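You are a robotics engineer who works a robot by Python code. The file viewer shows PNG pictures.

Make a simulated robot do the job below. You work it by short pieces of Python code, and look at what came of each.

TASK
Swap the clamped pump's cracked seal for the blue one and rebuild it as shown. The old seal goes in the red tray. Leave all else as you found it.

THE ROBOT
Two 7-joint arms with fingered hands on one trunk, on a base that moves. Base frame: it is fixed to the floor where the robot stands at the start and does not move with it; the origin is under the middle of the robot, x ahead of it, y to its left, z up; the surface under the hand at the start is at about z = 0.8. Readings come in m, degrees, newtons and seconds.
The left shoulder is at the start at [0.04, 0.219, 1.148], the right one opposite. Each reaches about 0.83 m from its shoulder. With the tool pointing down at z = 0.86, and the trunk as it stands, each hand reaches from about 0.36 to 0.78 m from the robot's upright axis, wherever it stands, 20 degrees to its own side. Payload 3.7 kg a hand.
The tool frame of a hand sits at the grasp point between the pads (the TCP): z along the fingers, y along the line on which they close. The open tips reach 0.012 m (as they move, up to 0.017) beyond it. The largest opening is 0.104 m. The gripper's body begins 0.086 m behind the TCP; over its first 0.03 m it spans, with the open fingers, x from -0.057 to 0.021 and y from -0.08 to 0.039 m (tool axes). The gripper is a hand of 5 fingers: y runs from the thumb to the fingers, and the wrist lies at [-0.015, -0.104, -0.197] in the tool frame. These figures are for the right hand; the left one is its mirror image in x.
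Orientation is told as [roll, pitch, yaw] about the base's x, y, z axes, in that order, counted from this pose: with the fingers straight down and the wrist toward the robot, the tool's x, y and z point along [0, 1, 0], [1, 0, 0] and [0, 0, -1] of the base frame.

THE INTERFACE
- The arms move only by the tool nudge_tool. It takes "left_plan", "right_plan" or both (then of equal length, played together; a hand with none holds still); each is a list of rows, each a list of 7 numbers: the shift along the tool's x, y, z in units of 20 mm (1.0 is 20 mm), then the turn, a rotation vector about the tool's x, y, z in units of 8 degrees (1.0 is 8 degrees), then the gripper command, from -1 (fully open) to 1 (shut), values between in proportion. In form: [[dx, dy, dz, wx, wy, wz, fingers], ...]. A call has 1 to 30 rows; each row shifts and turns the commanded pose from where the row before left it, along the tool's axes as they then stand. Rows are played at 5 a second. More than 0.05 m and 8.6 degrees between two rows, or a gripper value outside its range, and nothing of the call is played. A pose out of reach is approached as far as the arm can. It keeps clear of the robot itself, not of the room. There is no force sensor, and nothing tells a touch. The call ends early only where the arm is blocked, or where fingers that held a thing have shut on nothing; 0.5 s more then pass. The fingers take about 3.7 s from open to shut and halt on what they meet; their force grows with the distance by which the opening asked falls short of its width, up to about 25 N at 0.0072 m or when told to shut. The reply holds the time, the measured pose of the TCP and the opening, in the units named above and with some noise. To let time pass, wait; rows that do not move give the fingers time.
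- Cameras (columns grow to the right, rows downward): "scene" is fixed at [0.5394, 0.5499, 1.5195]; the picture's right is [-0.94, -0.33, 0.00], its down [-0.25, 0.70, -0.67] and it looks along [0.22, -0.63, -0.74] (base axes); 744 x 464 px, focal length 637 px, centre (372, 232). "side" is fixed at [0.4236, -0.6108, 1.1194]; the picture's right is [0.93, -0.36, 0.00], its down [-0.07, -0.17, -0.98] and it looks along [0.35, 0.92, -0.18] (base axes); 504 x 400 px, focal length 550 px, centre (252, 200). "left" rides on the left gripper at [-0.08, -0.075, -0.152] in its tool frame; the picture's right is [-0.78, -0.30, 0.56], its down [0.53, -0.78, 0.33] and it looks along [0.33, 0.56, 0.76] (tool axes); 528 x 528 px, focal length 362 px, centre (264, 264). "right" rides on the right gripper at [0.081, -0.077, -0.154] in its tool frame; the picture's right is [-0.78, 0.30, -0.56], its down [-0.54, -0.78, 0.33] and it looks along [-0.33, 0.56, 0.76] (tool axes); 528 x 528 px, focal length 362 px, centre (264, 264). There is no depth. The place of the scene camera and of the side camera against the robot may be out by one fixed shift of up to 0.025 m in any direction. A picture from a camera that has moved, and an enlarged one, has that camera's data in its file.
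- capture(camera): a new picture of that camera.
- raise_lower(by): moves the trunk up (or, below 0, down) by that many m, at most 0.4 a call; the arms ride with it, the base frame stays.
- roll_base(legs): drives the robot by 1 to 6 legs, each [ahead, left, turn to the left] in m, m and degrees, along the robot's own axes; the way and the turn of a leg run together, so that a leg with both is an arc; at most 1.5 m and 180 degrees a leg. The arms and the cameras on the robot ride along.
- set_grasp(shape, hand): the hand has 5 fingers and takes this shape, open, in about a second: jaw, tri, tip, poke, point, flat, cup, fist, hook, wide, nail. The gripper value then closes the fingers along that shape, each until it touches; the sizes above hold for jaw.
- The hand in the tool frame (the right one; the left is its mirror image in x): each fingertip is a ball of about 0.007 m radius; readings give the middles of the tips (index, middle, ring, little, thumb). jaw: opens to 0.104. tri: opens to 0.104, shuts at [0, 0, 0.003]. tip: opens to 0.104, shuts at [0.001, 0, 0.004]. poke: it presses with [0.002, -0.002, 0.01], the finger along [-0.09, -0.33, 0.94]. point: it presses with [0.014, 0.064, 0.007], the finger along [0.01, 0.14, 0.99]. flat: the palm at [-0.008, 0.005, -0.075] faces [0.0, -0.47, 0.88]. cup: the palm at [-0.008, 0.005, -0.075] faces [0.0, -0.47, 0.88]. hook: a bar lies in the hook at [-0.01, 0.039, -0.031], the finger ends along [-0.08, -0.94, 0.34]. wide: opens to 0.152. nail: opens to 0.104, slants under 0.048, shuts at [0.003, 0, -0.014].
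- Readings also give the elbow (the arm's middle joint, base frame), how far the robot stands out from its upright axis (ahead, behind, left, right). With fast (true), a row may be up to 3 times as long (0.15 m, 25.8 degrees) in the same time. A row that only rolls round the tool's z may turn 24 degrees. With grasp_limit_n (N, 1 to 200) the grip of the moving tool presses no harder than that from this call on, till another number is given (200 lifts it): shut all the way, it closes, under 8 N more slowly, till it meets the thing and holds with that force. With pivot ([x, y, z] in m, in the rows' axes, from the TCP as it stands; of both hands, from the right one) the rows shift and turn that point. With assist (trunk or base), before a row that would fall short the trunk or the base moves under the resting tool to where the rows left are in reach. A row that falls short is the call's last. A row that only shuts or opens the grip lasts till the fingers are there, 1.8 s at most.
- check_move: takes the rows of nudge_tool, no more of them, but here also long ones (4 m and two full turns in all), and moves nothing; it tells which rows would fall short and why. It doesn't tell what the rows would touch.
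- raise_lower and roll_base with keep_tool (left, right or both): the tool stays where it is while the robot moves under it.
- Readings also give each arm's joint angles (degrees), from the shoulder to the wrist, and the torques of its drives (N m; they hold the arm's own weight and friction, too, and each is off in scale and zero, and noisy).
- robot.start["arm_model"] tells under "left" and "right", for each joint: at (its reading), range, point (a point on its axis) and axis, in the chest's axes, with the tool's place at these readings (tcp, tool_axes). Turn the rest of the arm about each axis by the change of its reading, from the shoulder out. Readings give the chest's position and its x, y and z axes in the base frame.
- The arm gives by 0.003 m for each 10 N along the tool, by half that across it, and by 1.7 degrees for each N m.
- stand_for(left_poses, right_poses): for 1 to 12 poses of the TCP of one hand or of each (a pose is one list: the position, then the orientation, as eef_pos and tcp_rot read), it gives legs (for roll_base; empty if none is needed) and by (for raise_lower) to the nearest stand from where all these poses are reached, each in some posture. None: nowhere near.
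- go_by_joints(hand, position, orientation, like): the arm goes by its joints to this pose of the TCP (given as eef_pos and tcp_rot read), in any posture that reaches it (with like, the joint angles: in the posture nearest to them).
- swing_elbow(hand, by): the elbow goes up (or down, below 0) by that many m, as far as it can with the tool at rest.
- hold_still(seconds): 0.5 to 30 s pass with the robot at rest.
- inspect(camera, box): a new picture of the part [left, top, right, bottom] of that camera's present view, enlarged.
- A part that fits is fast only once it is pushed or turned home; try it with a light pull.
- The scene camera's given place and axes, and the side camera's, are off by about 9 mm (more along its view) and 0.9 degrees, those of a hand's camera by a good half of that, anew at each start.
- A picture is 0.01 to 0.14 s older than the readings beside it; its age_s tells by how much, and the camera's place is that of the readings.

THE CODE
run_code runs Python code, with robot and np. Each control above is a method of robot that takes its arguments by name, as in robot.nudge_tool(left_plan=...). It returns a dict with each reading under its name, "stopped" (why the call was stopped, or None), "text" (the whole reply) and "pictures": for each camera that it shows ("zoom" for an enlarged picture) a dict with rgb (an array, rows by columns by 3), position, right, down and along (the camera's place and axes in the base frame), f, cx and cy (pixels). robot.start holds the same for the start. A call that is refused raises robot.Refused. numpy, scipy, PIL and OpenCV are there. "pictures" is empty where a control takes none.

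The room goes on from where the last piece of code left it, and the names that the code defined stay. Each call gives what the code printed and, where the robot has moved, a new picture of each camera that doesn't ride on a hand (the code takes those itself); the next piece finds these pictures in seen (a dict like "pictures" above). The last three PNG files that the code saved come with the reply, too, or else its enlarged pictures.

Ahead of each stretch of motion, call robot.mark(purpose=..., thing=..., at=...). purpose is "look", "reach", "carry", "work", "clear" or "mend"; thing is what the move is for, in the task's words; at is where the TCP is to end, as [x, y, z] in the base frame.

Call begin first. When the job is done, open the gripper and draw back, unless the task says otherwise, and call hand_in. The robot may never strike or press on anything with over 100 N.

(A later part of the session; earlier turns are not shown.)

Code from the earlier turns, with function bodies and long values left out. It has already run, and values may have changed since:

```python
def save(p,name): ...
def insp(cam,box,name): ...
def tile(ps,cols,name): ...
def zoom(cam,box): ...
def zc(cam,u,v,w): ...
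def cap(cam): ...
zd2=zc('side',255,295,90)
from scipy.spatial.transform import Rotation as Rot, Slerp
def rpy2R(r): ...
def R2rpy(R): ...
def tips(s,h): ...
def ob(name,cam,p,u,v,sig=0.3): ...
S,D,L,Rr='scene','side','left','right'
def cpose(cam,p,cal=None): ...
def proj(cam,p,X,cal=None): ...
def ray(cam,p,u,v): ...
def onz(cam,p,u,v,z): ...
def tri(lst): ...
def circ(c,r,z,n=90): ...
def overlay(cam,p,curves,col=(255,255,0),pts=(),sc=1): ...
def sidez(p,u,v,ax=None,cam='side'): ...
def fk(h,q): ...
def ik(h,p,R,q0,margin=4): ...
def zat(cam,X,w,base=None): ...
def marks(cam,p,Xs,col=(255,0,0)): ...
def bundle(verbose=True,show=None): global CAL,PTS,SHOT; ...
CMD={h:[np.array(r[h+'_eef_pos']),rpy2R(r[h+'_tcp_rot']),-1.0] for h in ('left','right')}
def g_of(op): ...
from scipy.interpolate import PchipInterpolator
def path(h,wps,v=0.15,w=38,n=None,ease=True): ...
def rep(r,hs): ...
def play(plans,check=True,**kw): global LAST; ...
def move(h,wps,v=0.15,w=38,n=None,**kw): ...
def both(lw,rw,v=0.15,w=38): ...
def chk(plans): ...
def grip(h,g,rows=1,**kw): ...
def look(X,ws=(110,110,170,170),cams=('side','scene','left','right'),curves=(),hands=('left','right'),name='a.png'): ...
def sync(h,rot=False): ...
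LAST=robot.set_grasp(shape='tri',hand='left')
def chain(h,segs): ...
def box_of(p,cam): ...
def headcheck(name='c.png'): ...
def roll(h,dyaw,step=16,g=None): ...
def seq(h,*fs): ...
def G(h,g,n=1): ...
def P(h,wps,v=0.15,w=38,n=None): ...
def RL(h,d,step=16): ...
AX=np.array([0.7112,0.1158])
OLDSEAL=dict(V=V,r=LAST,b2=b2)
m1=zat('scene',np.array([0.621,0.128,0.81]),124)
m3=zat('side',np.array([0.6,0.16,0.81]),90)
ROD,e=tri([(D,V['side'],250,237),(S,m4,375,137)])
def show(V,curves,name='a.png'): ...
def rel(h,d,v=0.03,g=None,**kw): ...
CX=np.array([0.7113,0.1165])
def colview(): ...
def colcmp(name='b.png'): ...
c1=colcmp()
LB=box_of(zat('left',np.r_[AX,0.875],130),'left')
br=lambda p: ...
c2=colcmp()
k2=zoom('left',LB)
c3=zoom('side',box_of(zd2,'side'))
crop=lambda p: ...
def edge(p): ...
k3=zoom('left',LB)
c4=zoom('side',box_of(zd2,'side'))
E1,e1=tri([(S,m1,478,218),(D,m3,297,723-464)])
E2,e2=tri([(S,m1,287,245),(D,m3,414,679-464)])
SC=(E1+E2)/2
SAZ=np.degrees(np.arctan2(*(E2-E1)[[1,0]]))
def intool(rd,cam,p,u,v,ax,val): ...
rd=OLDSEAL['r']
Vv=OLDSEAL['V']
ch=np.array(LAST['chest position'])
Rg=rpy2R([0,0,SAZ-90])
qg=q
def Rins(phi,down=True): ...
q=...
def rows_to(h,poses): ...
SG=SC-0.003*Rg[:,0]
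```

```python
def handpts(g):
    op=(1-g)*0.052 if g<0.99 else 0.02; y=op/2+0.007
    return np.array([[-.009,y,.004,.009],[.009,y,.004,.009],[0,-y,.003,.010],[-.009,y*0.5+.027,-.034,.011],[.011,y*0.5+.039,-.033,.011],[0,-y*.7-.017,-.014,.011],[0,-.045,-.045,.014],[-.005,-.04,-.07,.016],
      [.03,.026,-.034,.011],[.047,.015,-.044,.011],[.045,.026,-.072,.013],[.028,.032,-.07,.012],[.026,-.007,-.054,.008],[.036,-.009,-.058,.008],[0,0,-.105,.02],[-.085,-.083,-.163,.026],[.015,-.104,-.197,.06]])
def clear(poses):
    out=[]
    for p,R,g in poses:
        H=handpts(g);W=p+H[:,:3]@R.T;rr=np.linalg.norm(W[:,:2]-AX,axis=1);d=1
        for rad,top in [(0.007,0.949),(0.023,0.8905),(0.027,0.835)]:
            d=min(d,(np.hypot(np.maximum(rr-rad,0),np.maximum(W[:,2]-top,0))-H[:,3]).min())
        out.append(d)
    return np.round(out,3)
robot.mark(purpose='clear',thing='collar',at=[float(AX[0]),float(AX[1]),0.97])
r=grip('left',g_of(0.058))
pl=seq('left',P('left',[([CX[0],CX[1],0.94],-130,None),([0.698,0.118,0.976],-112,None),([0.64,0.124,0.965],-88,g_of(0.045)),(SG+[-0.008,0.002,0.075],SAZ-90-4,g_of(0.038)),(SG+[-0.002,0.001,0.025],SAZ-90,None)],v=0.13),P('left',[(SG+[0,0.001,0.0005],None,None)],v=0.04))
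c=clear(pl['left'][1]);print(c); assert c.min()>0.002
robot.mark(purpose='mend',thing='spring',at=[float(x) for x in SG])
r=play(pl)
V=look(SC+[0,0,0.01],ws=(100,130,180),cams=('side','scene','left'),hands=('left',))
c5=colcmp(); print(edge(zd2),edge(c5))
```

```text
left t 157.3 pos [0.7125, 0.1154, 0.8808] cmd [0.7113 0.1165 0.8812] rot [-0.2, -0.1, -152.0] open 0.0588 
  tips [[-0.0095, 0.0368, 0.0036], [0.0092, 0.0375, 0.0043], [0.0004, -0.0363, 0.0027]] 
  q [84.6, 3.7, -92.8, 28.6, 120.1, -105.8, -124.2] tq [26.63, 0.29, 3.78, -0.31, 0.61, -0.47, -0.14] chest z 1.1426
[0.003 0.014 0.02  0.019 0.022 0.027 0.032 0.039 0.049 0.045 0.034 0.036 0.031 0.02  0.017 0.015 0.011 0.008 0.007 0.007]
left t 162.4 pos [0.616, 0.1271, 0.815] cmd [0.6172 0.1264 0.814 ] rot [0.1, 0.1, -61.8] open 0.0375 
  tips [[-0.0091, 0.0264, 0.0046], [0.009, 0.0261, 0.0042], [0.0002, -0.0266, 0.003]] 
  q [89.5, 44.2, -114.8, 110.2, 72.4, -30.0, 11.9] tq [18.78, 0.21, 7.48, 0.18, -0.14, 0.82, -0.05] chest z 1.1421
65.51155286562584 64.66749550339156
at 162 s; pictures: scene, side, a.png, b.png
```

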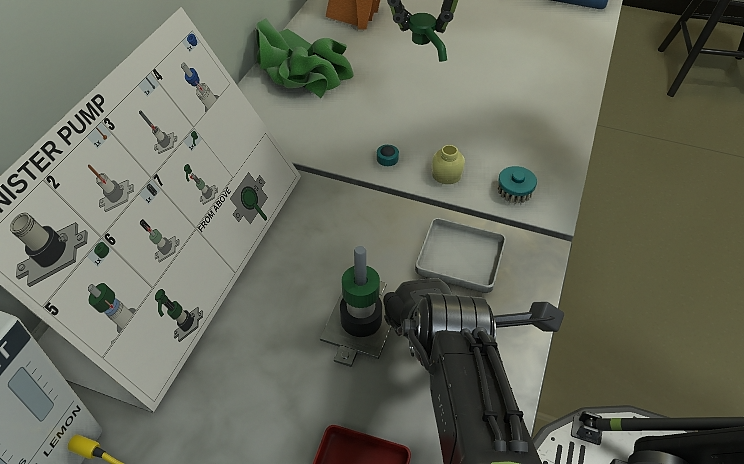

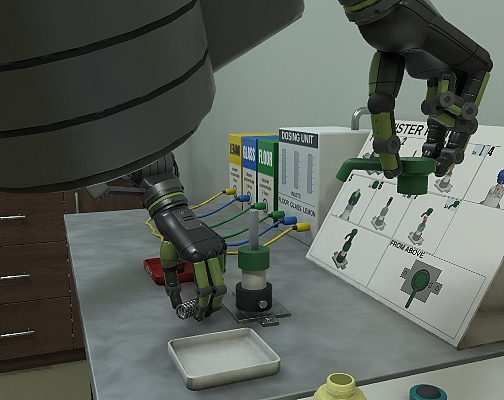

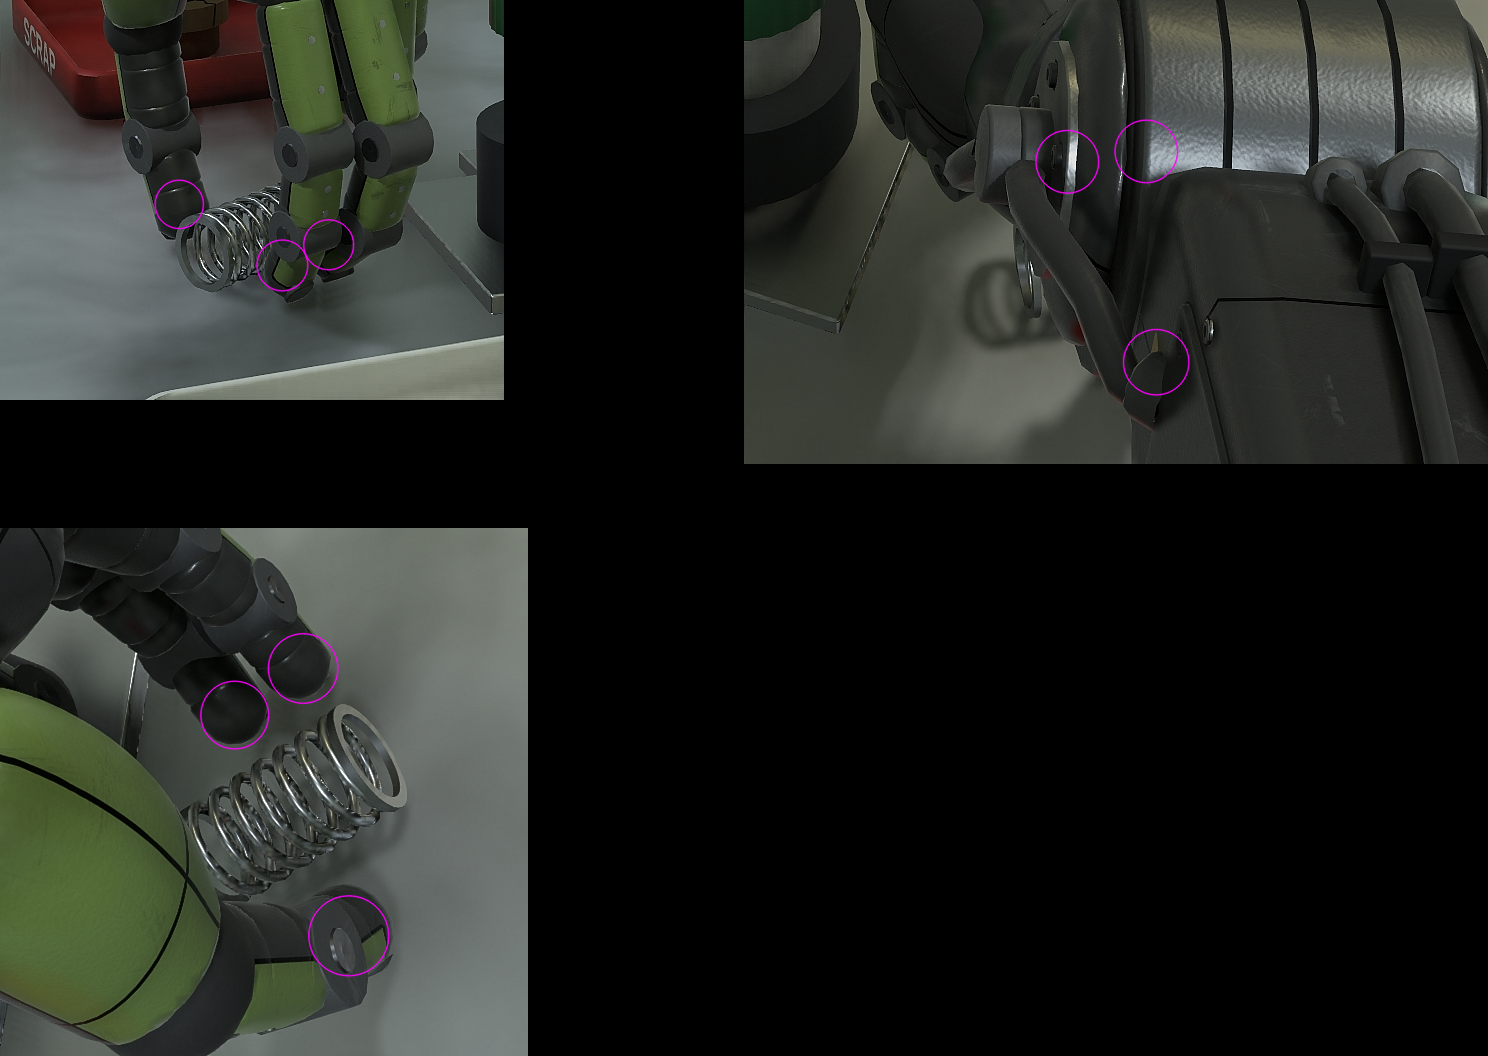

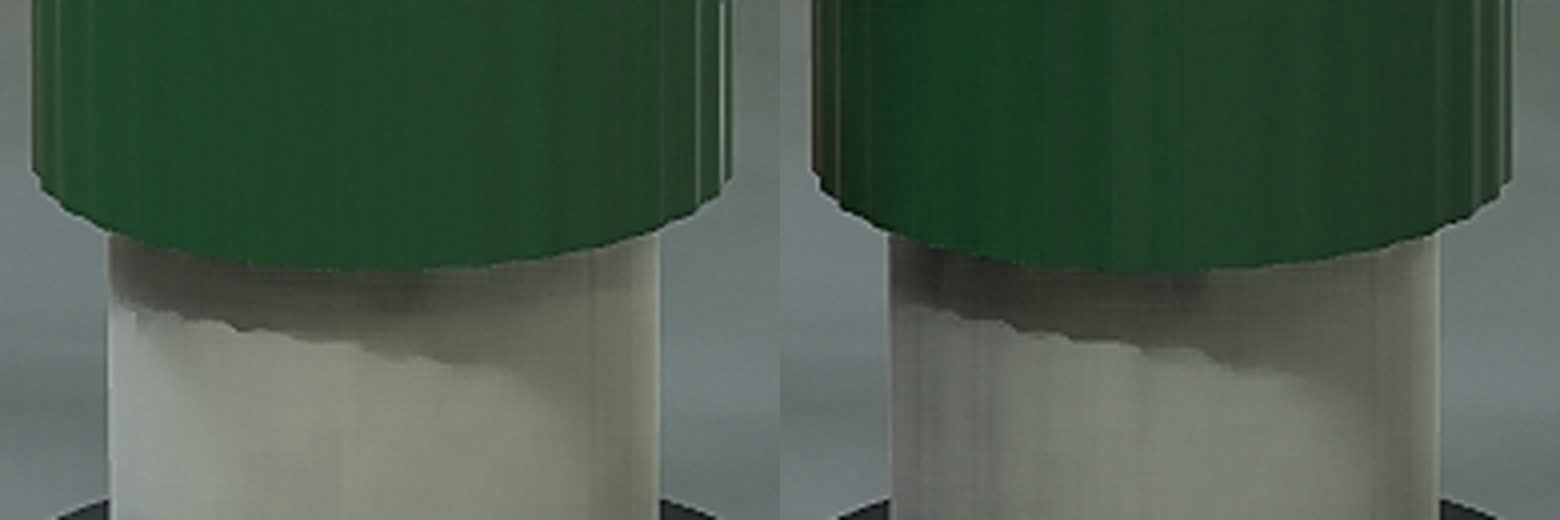

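```python
p=CMD['left'][0]+[0.0008,-0.0003,-0.0018]
r=play(seq('left',P('left',[(p,None,g_of(0.03))],n=2),G('left',1.0,2)),grasp_limit_n=7)
SB=box_of(zat('left',SC,110),'left')
s0=zoom('left',SB); d0=zat('side',SC,84)
print(r['left_opening'])
if r['left_opening']>0.012:
    r=rel('left',[-0.003,0.001,0.02],v=0.035)
s1=zoom('left',SB); d1=zat('side',SC+[0,0,0.02],84)
tile([s0,s1,d0,d1],2,'a.png')
```

```text
left t 164.6 pos [0.6174, 0.125, 0.8123] cmd [0.618  0.1261 0.8122] rot [0.1, 0.1, -61.8] open 0.0173 
  tips [[-0.0086, 0.0155, 0.0041], [0.009, 0.0144, 0.0041], [0.0001, -0.0159, 0.0036]] 
  q [89.2, 44.0, -114.8, 109.9, 72.3, -29.9, 11.9] tq [19.79, 0.47, 7.35, 0.18, -0.04, 0.97, -0.11] chest z 1.1421
0.0173
left t 165.7 pos [0.6149, 0.1278, 0.8321] cmd [0.615  0.1271 0.8322] rot [0.1, 0.1, -61.8] open 0.0175 
  tips [[-0.0086, 0.0155, 0.0041], [0.009, 0.0144, 0.0041], [0.0001, -0.0159, 0.0036]] 
  q [91.5, 45.3, -114.0, 112.0, 74.5, -31.8, 11.4] tq [19.59, 0.42, 7.4, 0.62, 0.02, 0.91, -0.07] chest z 1.1421
at 166 s; pictures: scene, side, a.png
```

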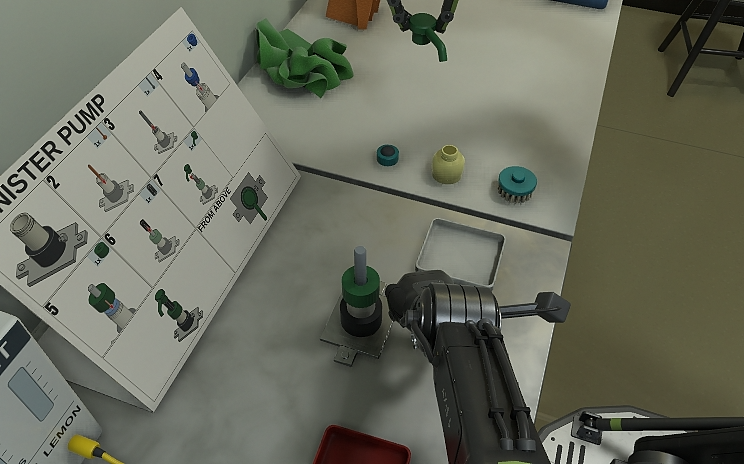

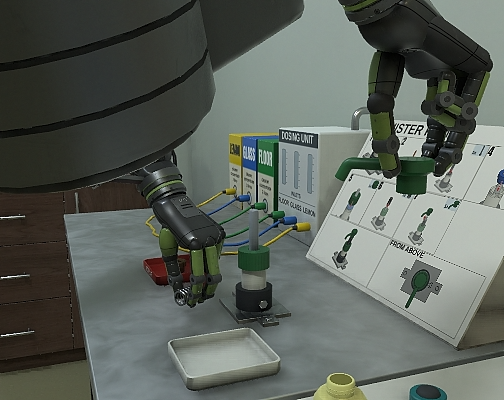

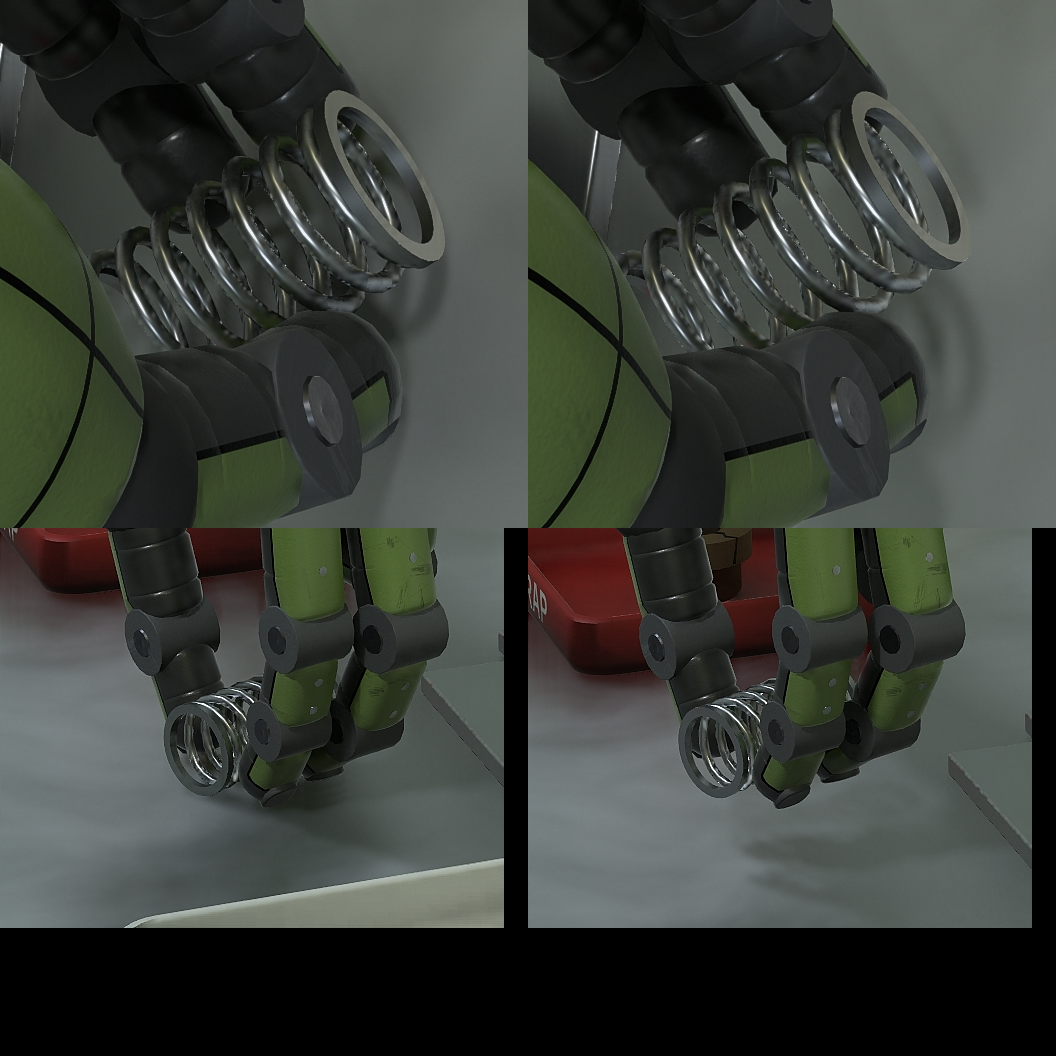

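```python
def pathR(h,wps,N):
    """wps: (fraction, pos, R); smooth start and stop"""
    p,R,g=CMD[h]
    T=[0]+[w[0] for w in wps]
    fP=PchipInterpolator(T,np.array([p]+[w[1] for w in wps])); sl=Slerp(T,Rot.from_matrix([R]+[w[2] for w in wps]))
    wt=np.ones(N);wt[0]=wt[-1]=.33;wt[1]=wt[-2]=.67; s=np.clip(np.cumsum(wt)/wt.sum(),0,1)
    poses=[(fP(t),sl(t).as_matrix(),g) for t in s]
    return {h:(rows_to(h,poses),poses)}
PHI=-112
Ri=Rins(PHI); sl=Slerp([0,1],Rot.from_matrix([CMD['left'][1],Ri]))
pl=pathR('left',[(0.25,np.array([0.61,0.14,0.89]),sl(0.15).as_matrix()),(0.6,np.array([0.64,0.15,0.97]),sl(0.62).as_matrix()),(0.85,np.array([0.69,0.128,0.99]),sl(0.95).as_matrix()),(1,np.r_[AX+[0,0.001],0.982],Ri)],18)
print(clear(pl['left'][1])); print(np.linalg.norm(pl['left'][0][:,3:6],axis=1).round(2))
q=np.array(LAST['left_joint angles']);ch=np.array(LAST['chest position'])
for a,B,g in pl['left'][1][1::2]+[(np.r_[AX,0.92],Ri,1)]:
    q,e=ik('left',a-ch,B,q); tip=a+0.0235*B[:,0]; print(q.round(),round(e,2),'spring end',tip.round(3),'elbow',(fk('left',q)[2][3]+ch).round(2),'wrist',(fk('left',q)[2][5]+ch).round(2))
chk(pl)
```

```text
[0.016 0.022 0.027 0.03  0.036 0.038 0.032 0.029 0.031 0.035 0.037 0.036 0.027 0.024 0.023 0.02  0.018 0.017]
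[0.15 0.3  0.45 0.45 0.45 1.01 1.01 1.01 1.01 1.01 1.01 1.   1.   1.   0.7  0.25 0.17 0.08]
[  92.   47. -113.  112.   83.  -32.    6.] 0.0 spring end [0.633 0.142 0.845] elbow [0.45 0.48 1.14] wrist [0.58 0.24 1.04]
[  92.   51. -108.  111.   96.  -34.   -2.] 0.0 spring end [0.63  0.15  0.872] elbow [0.43 0.49 1.14] wrist [0.59 0.26 1.06]
[  88.   55. -101.  108.  113.  -37.  -10.] 0.0 spring end [0.63  0.155 0.897] elbow [0.42 0.51 1.13] wrist [0.61 0.29 1.07]
[ 79.  57. -89. 101. 129. -43. -15.] 0.0 spring end [0.636 0.159 0.925] elbow [0.41 0.51 1.11] wrist [0.63 0.33 1.07]
[ 71.  57. -79.  95. 140. -47. -14.] 0.0 spring end [0.647 0.16  0.947] elbow [0.4  0.51 1.08] wrist [0.64 0.35 1.06]
[ 63.  54. -72.  89. 149. -49. -12.] 0.0 spring end [0.662 0.152 0.958] elbow [0.4  0.5  1.06] wrist [0.66 0.36 1.03]
[ 57.  49. -66.  83. 156. -47.  -9.] 0.0 spring end [0.686 0.134 0.966] elbow [0.41 0.48 1.03] wrist [0.67 0.35 1.  ]
[ 55.  45. -64.  78. 160. -47.  -8.] 0.0 spring end [0.704 0.122 0.964] elbow [0.42 0.47 1.01] wrist [0.68 0.34 0.98]
[ 54.  42. -63.  75. 160. -47.  -8.] 0.0 spring end [0.711 0.117 0.958] elbow [0.42 0.46 1.  ] wrist [0.69 0.34 0.97]
[ 48.  38. -62.  67. 160. -52. -15.] 0.0 spring end [0.711 0.116 0.897] elbow [0.42 0.44 0.98] wrist [0.69 0.34 0.9 ]
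every row is in reach
left fingertips at the last pose, as now bent (base frame): [[0.723, 0.107, 0.99], [0.723, 0.107, 0.973], [0.732, 0.179, 0.957], [0.733, 0.184, 0.945], [0.694, 0.12, 0.982]]
at 166 s; pictures: scene, side
```

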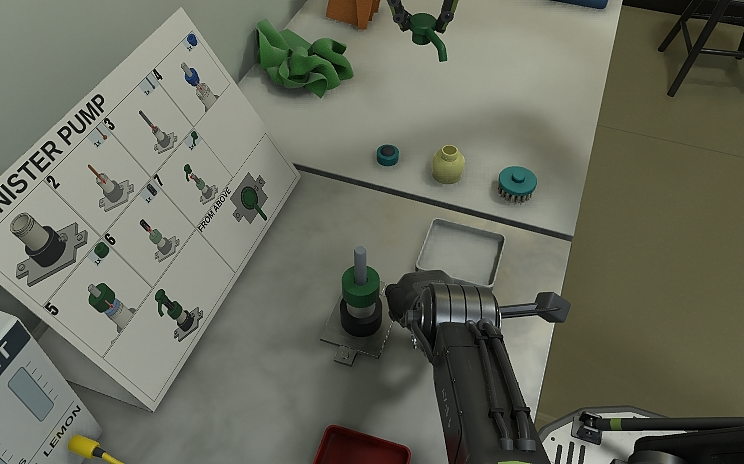

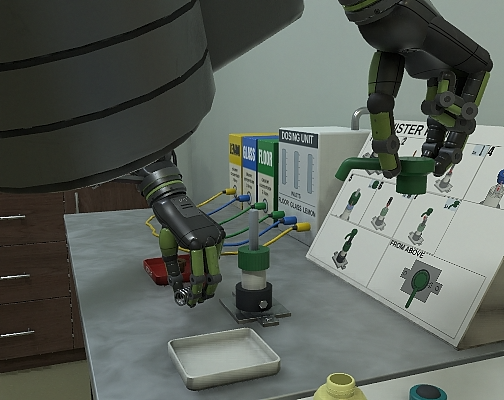

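```python
pl=pathR('left',[(0.25,np.array([0.61,0.14,0.89]),sl(0.17).as_matrix()),(0.6,np.array([0.64,0.15,0.97]),sl(0.62).as_matrix()),(0.85,np.array([0.69,0.128,0.992]),sl(0.93).as_matrix()),(1,np.r_[AX+[0,0.001],0.984],Ri)],21)
robot.mark(purpose='carry',thing='spring',at=[float(AX[0]),float(AX[1]),0.917])
r=play(pl,grasp_limit_n=7); print(r['left_elbow'])
V=look(np.r_[AX,0.97],ws=(84,124,130),cams=('side','scene','left'),hands=())
```

```text
left t 170.4 pos [0.7118, 0.1157, 0.9835] cmd [0.7112 0.1168 0.984 ] rot [-89.7, -0.1, -22.0] open 0.0175 
  tips [[-0.0086, 0.0155, 0.0041], [0.009, 0.0144, 0.0041], [0.0001, -0.0159, 0.0036]] 
  q [48.1, 40.4, -52.6, 76.7, 149.2, -48.8, -1.2] tq [21.65, 3.08, 6.8, 2.38, 0.87, 0.19, -0.15] chest z 1.1444
[0.417, 0.4537, 0.9848]
at 170 s; pictures: scene, side, a.png
```

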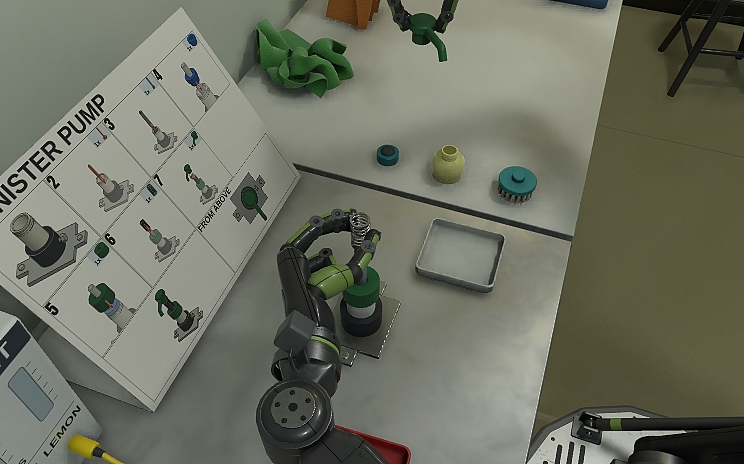

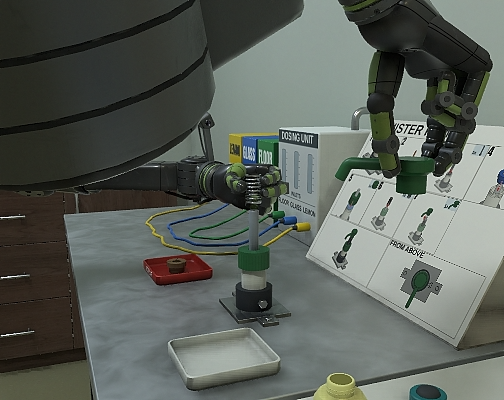

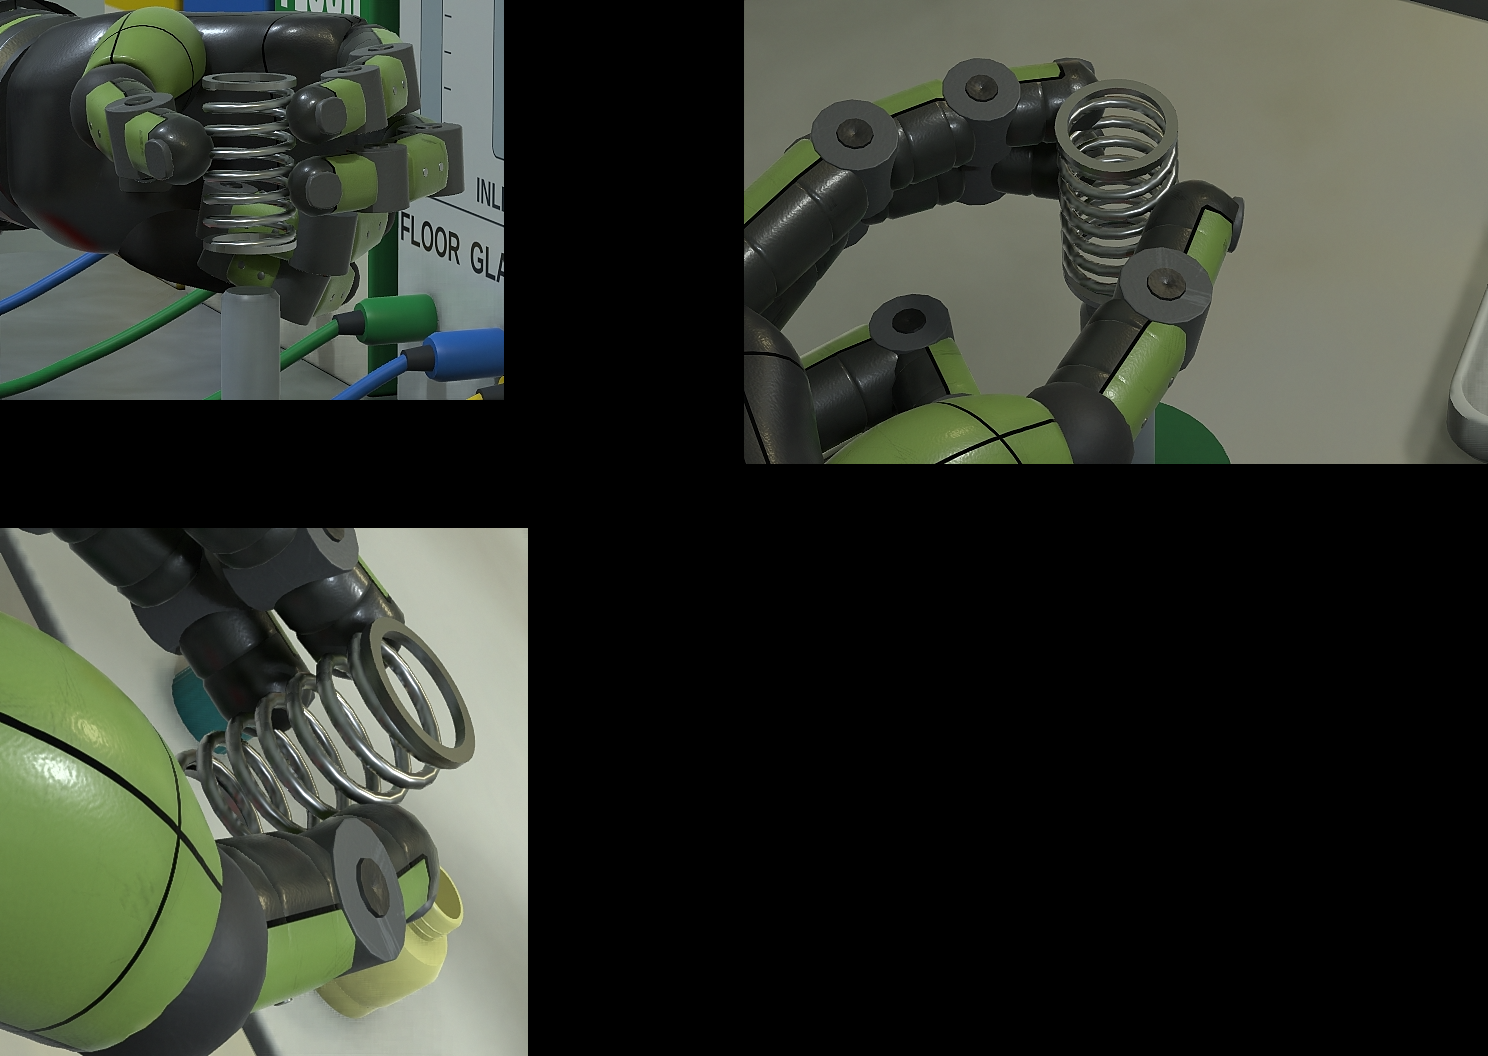

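```python
XT,e=tri([(D,V['side'],250,77),(S,V['scene'],373,122)]);print('top',XT,e, tri([(D,V['side'],250,77),(L,V['left'],423,163)]))
print('bot z',sidez(V['side'],250,247,XT[:2]))
print('rod',sidez(V['side'],251,290),ROD)
zb=sidez(V['side'],250,247,XT[:2])[1]
show(V,[circ(XT,0.011,XT[2]),circ(XT,0.011,zb),circ(ROD,0.007,ROD[2])])
```

```text
top [0.7106 0.1144 0.9996] [7.98728784185596e-05, 7.987287841834838e-05] (array([0.7113, 0.1171, 0.9989]), [0.0005239951020753837, 0.0005239951020754642])
bot z [0.     0.9591]
rod [0.0002 0.9484] [0.7108 0.1149 0.9483]
at 170 s; pictures: a.png
```

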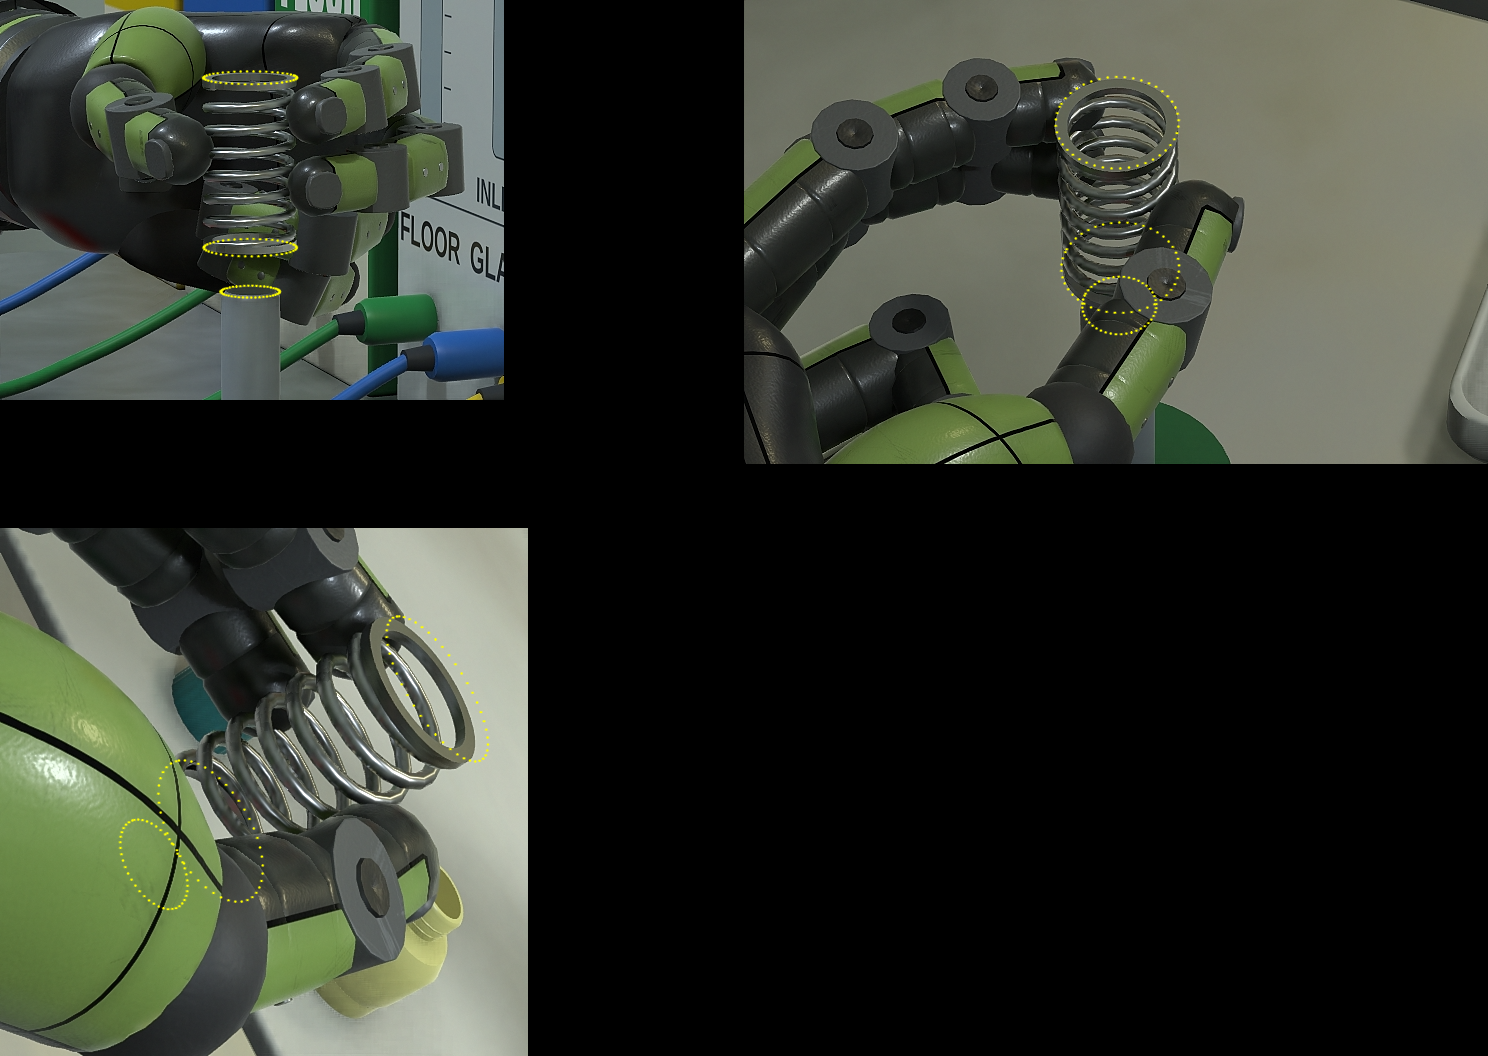

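```python
p=CMD['left'][0]+[0.0003,0.0005,0]
r=play(pathR('left',[(0.25,p-[0,0,0.007],Ri),(1,p-[0,0,0.028],Ri)],7))
V=look(np.r_[AX,0.95],ws=(84,124,130),cams=('side','scene','left'),hands=())
```

```text
left t 172.3 pos [0.7113, 0.116, 0.9551] cmd [0.7115 0.1173 0.956 ] rot [-89.7, -0.1, -22.0] open 0.0172 
  tips [[-0.0086, 0.0159, 0.0042], [0.009, 0.0144, 0.0041], [-0.0016, -0.0172, 0.0027]] 
  q [42.5, 36.3, -45.1, 73.4, 142.1, -52.6, -1.0] tq [20.77, 3.37, 6.64, 2.8, 0.97, -0.04, -0.09] chest z 1.1417
at 172 s; pictures: scene, side, a.png
```

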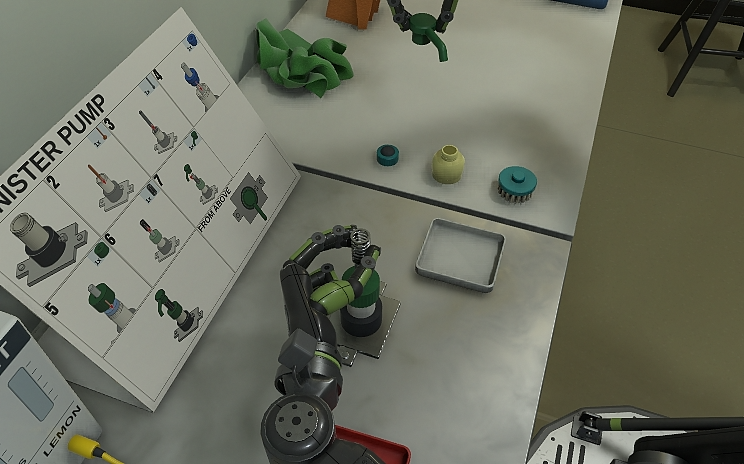

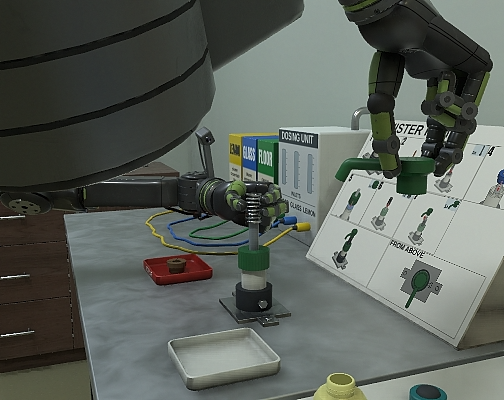

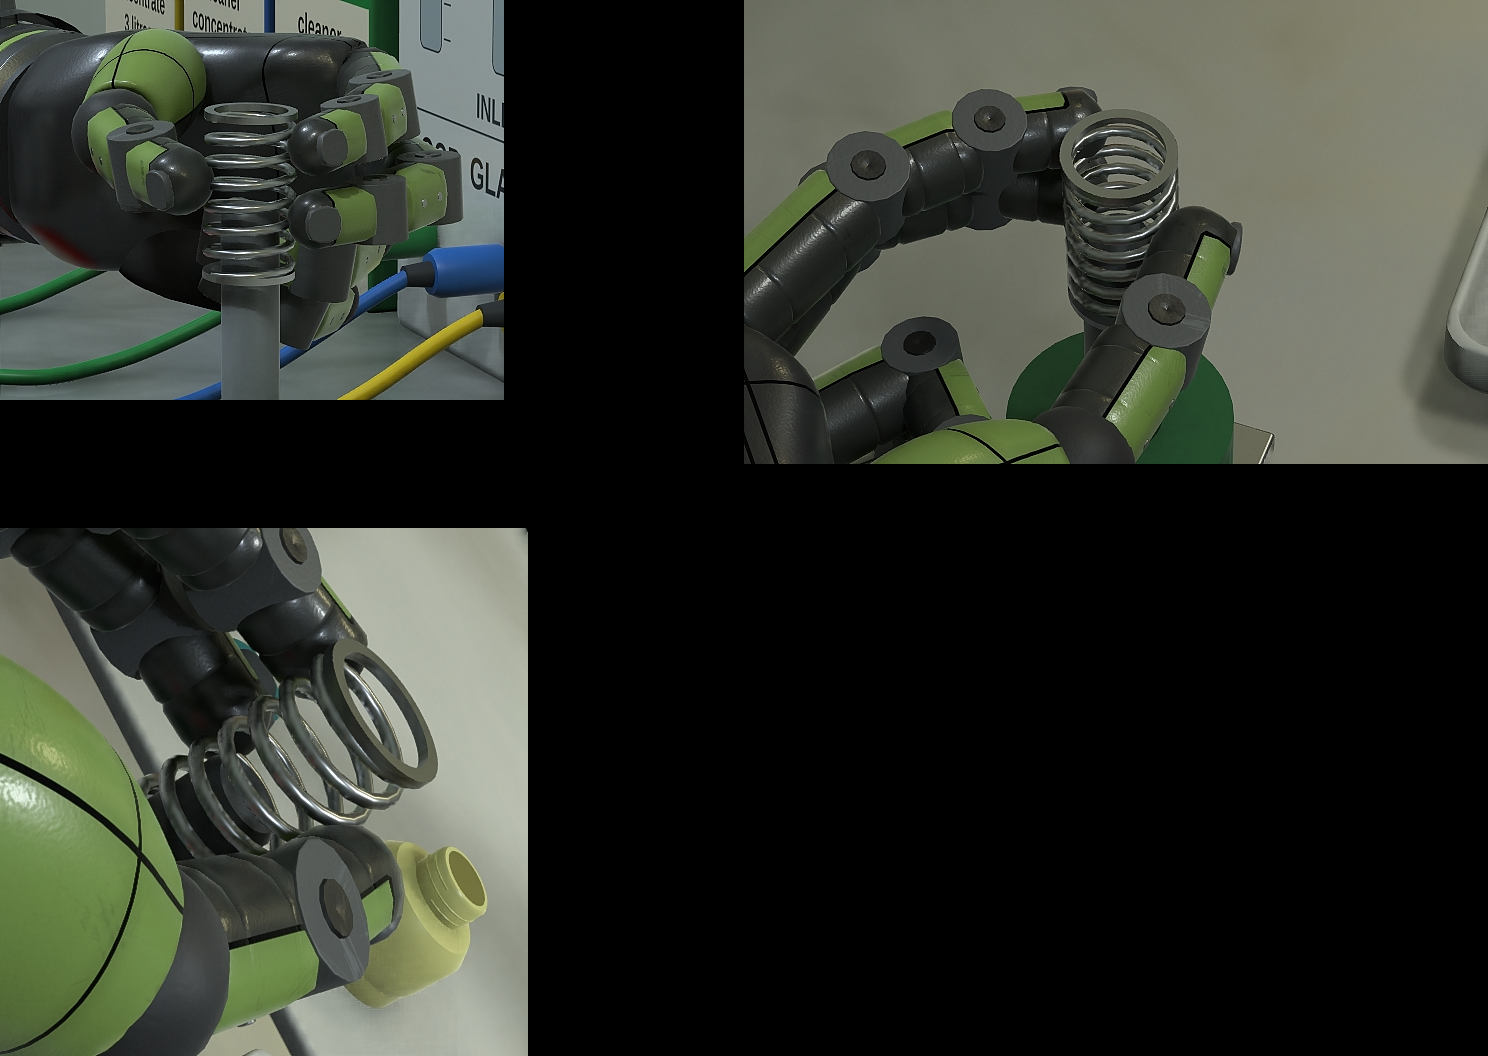

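```python
p=CMD['left'][0].copy()
r=play(pathR('left',[(1,p-[0,0,0.0385],Ri)],6)); print(r['left_elbow'])
robot.mark(purpose='clear',thing='spring',at=[0.725,0.165,0.925])
r=grip('left',g_of(0.045))
p=CMD['left'][0].copy()
V=look(np.r_[AX,0.92],ws=(84,124),cams=('side','scene'),hands=(),name='b.png')
plr=path('right',[([0.715,0.06,1.02],44,None),([0.7125,0.117,0.992],52,None)],v=0.13)
N=len(plr[0])
pll=pathR('left',[(0.35,p-0.045*Ri[:,2]+[0,0,0.008],Ri),(1,np.array([0.715,0.25,0.96]),Ri)],N)
pl={'left':pll['left'],'right':plr}; print(N,clear(pl['left'][1])); chk(pl)
headcheck()
```

```text
left t 173.9 pos [0.7122, 0.1165, 0.9176] cmd [0.7115 0.1173 0.9175] rot [-89.7, -0.1, -22.0] open 0.0147 
  tips [[-0.0089, 0.0131, 0.0042], [0.0081, 0.014, 0.0042], [0.0003, -0.016, 0.0036]] 
  q [39.1, 32.3, -41.6, 67.5, 139.5, -56.6, -5.1] tq [20.79, 3.25, 5.68, 2.79, 0.83, 0.27, -0.09] chest z 1.1413
[0.4037, 0.4151, 0.9387]
left t 175.4 pos [0.7126, 0.1165, 0.9175] cmd [0.7115 0.1173 0.9175] rot [-89.7, -0.1, -22.0] open 0.0449 
  tips [[-0.009, 0.0284, 0.0043], [0.0081, 0.0297, 0.0038], [-0.0003, -0.0309, 0.0039]] 
  q [39.1, 32.3, -41.6, 67.4, 139.4, -56.6, -5.1] tq [20.48, 2.73, 5.98, 2.76, 0.93, -0.04, -0.14] chest z 1.1413
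14 [0.011 0.012 0.017 0.022 0.028 0.035 0.043 0.052 0.062 0.073 0.084 0.096 0.103 0.107]
every row is in reach
left fingertips at the last pose, as now bent (base frame): [[0.74, 0.235, 0.969], [0.741, 0.235, 0.952], [0.73, 0.306, 0.935], [0.731, 0.31, 0.924], [0.685, 0.258, 0.96]]
right fingertips at the last pose, as now bent (base frame): [[0.716, 0.136, 0.988], [0.729, 0.125, 0.988], [0.729, 0.096, 1.058], [0.737, 0.087, 1.063], [0.695, 0.096, 0.989]]
at 175 s; pictures: scene, side, b.png, c.png
```

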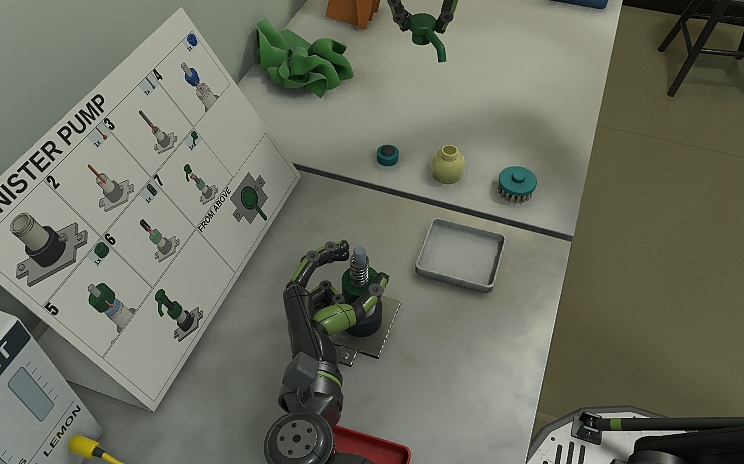

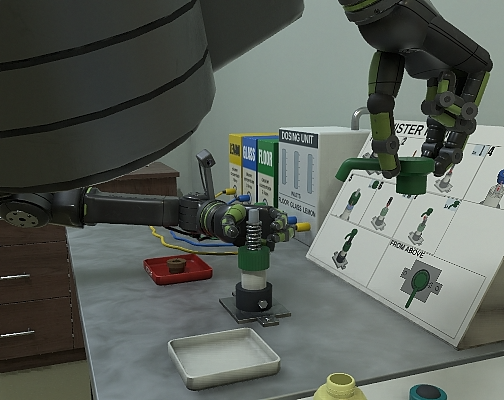

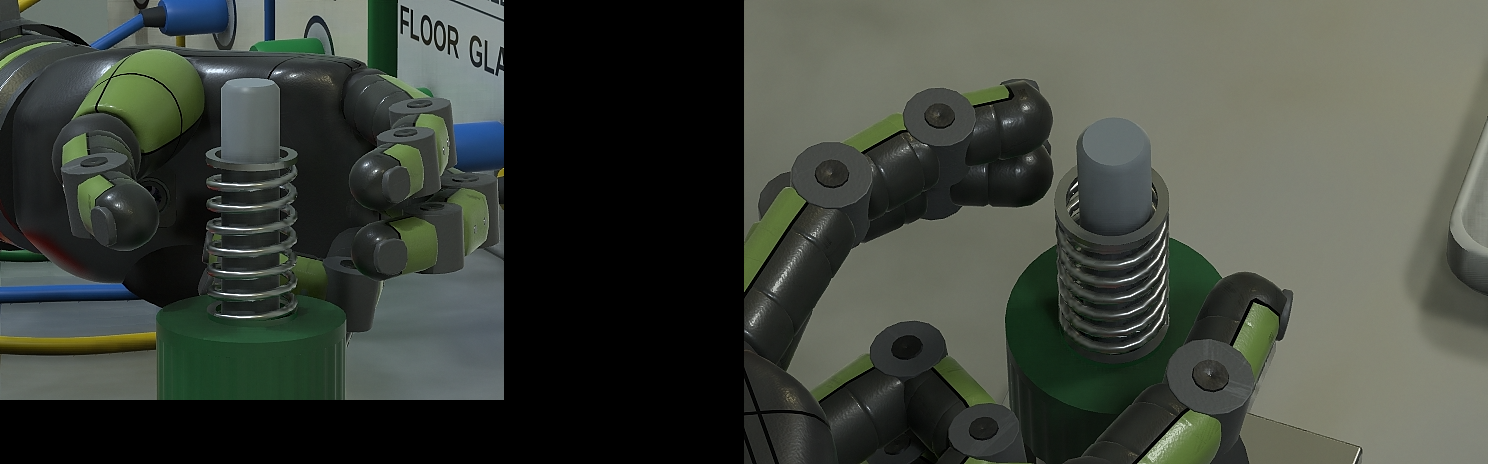

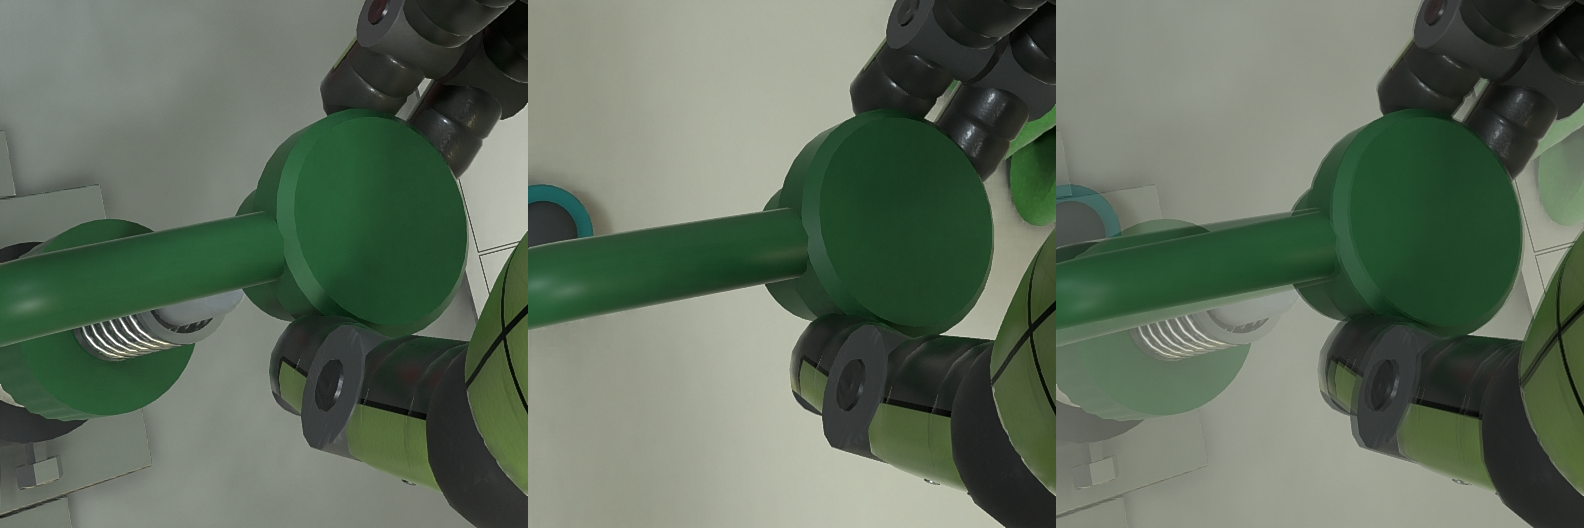

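```python
ROD,e=tri([(D,V['side'],251,83),(S,V['scene'],369,141)]);print('rod',ROD,e)
plr=path('right',[([0.715,0.06,1.015],44,None),([0.7125,0.117,0.985],52,None)],v=0.13)
N=len(plr[0])
pll=pathR('left',[(0.35,p-0.045*Ri[:,2]+[0,0,0.008],Ri),(1,np.array([0.715,0.25,0.96]),Ri)],N)
robot.mark(purpose='carry',thing='pump head',at=[0.7125,0.117,0.959])
r=play({'left':pll['left'],'right':plr},grasp_limit_n=200)
V=look(np.r_[AX+[-0.015,0],0.96],ws=(100,150,200),cams=('side','scene','right'),hands=())
```

```text
rod [0.7115 0.1163 0.9484] [8.297481686752181e-05, 8.297481686765373e-05]
left t 179.4 pos [0.7143, 0.25, 0.9595] cmd [0.715 0.25  0.96 ] rot [-89.7, -0.1, -22.0] open 0.0449 
  tips [[-0.009, 0.0284, 0.0043], [0.0081, 0.0297, 0.0038], [-0.0003, -0.0309, 0.0039]] 
  q [42.1, 41.9, -34.3, 59.5, 142.6, -73.5, -3.1] tq [19.73, 4.56, 5.79, 2.81, 1.1, 0.01, -0.18] chest z 1.1416
right t 179.4 pos [0.7107, 0.1141, 0.9862] cmd [0.7125 0.117  0.985 ] rot [0.0, -0.2, 52.1] open 0.0269 
  tips [[0.009, 0.0202, 0.0041], [-0.0085, 0.0191, 0.0044], [-0.0001, -0.0248, 0.0029]] 
  q [81.2, 12.8, -69.7, 84.0, -111.0, 71.0, -164.1] tq [16.79, -0.01, 6.55, 1.41, -0.27, -0.87, 0.01] chest z 1.1416
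at 179 s; pictures: scene, side, a.png
```

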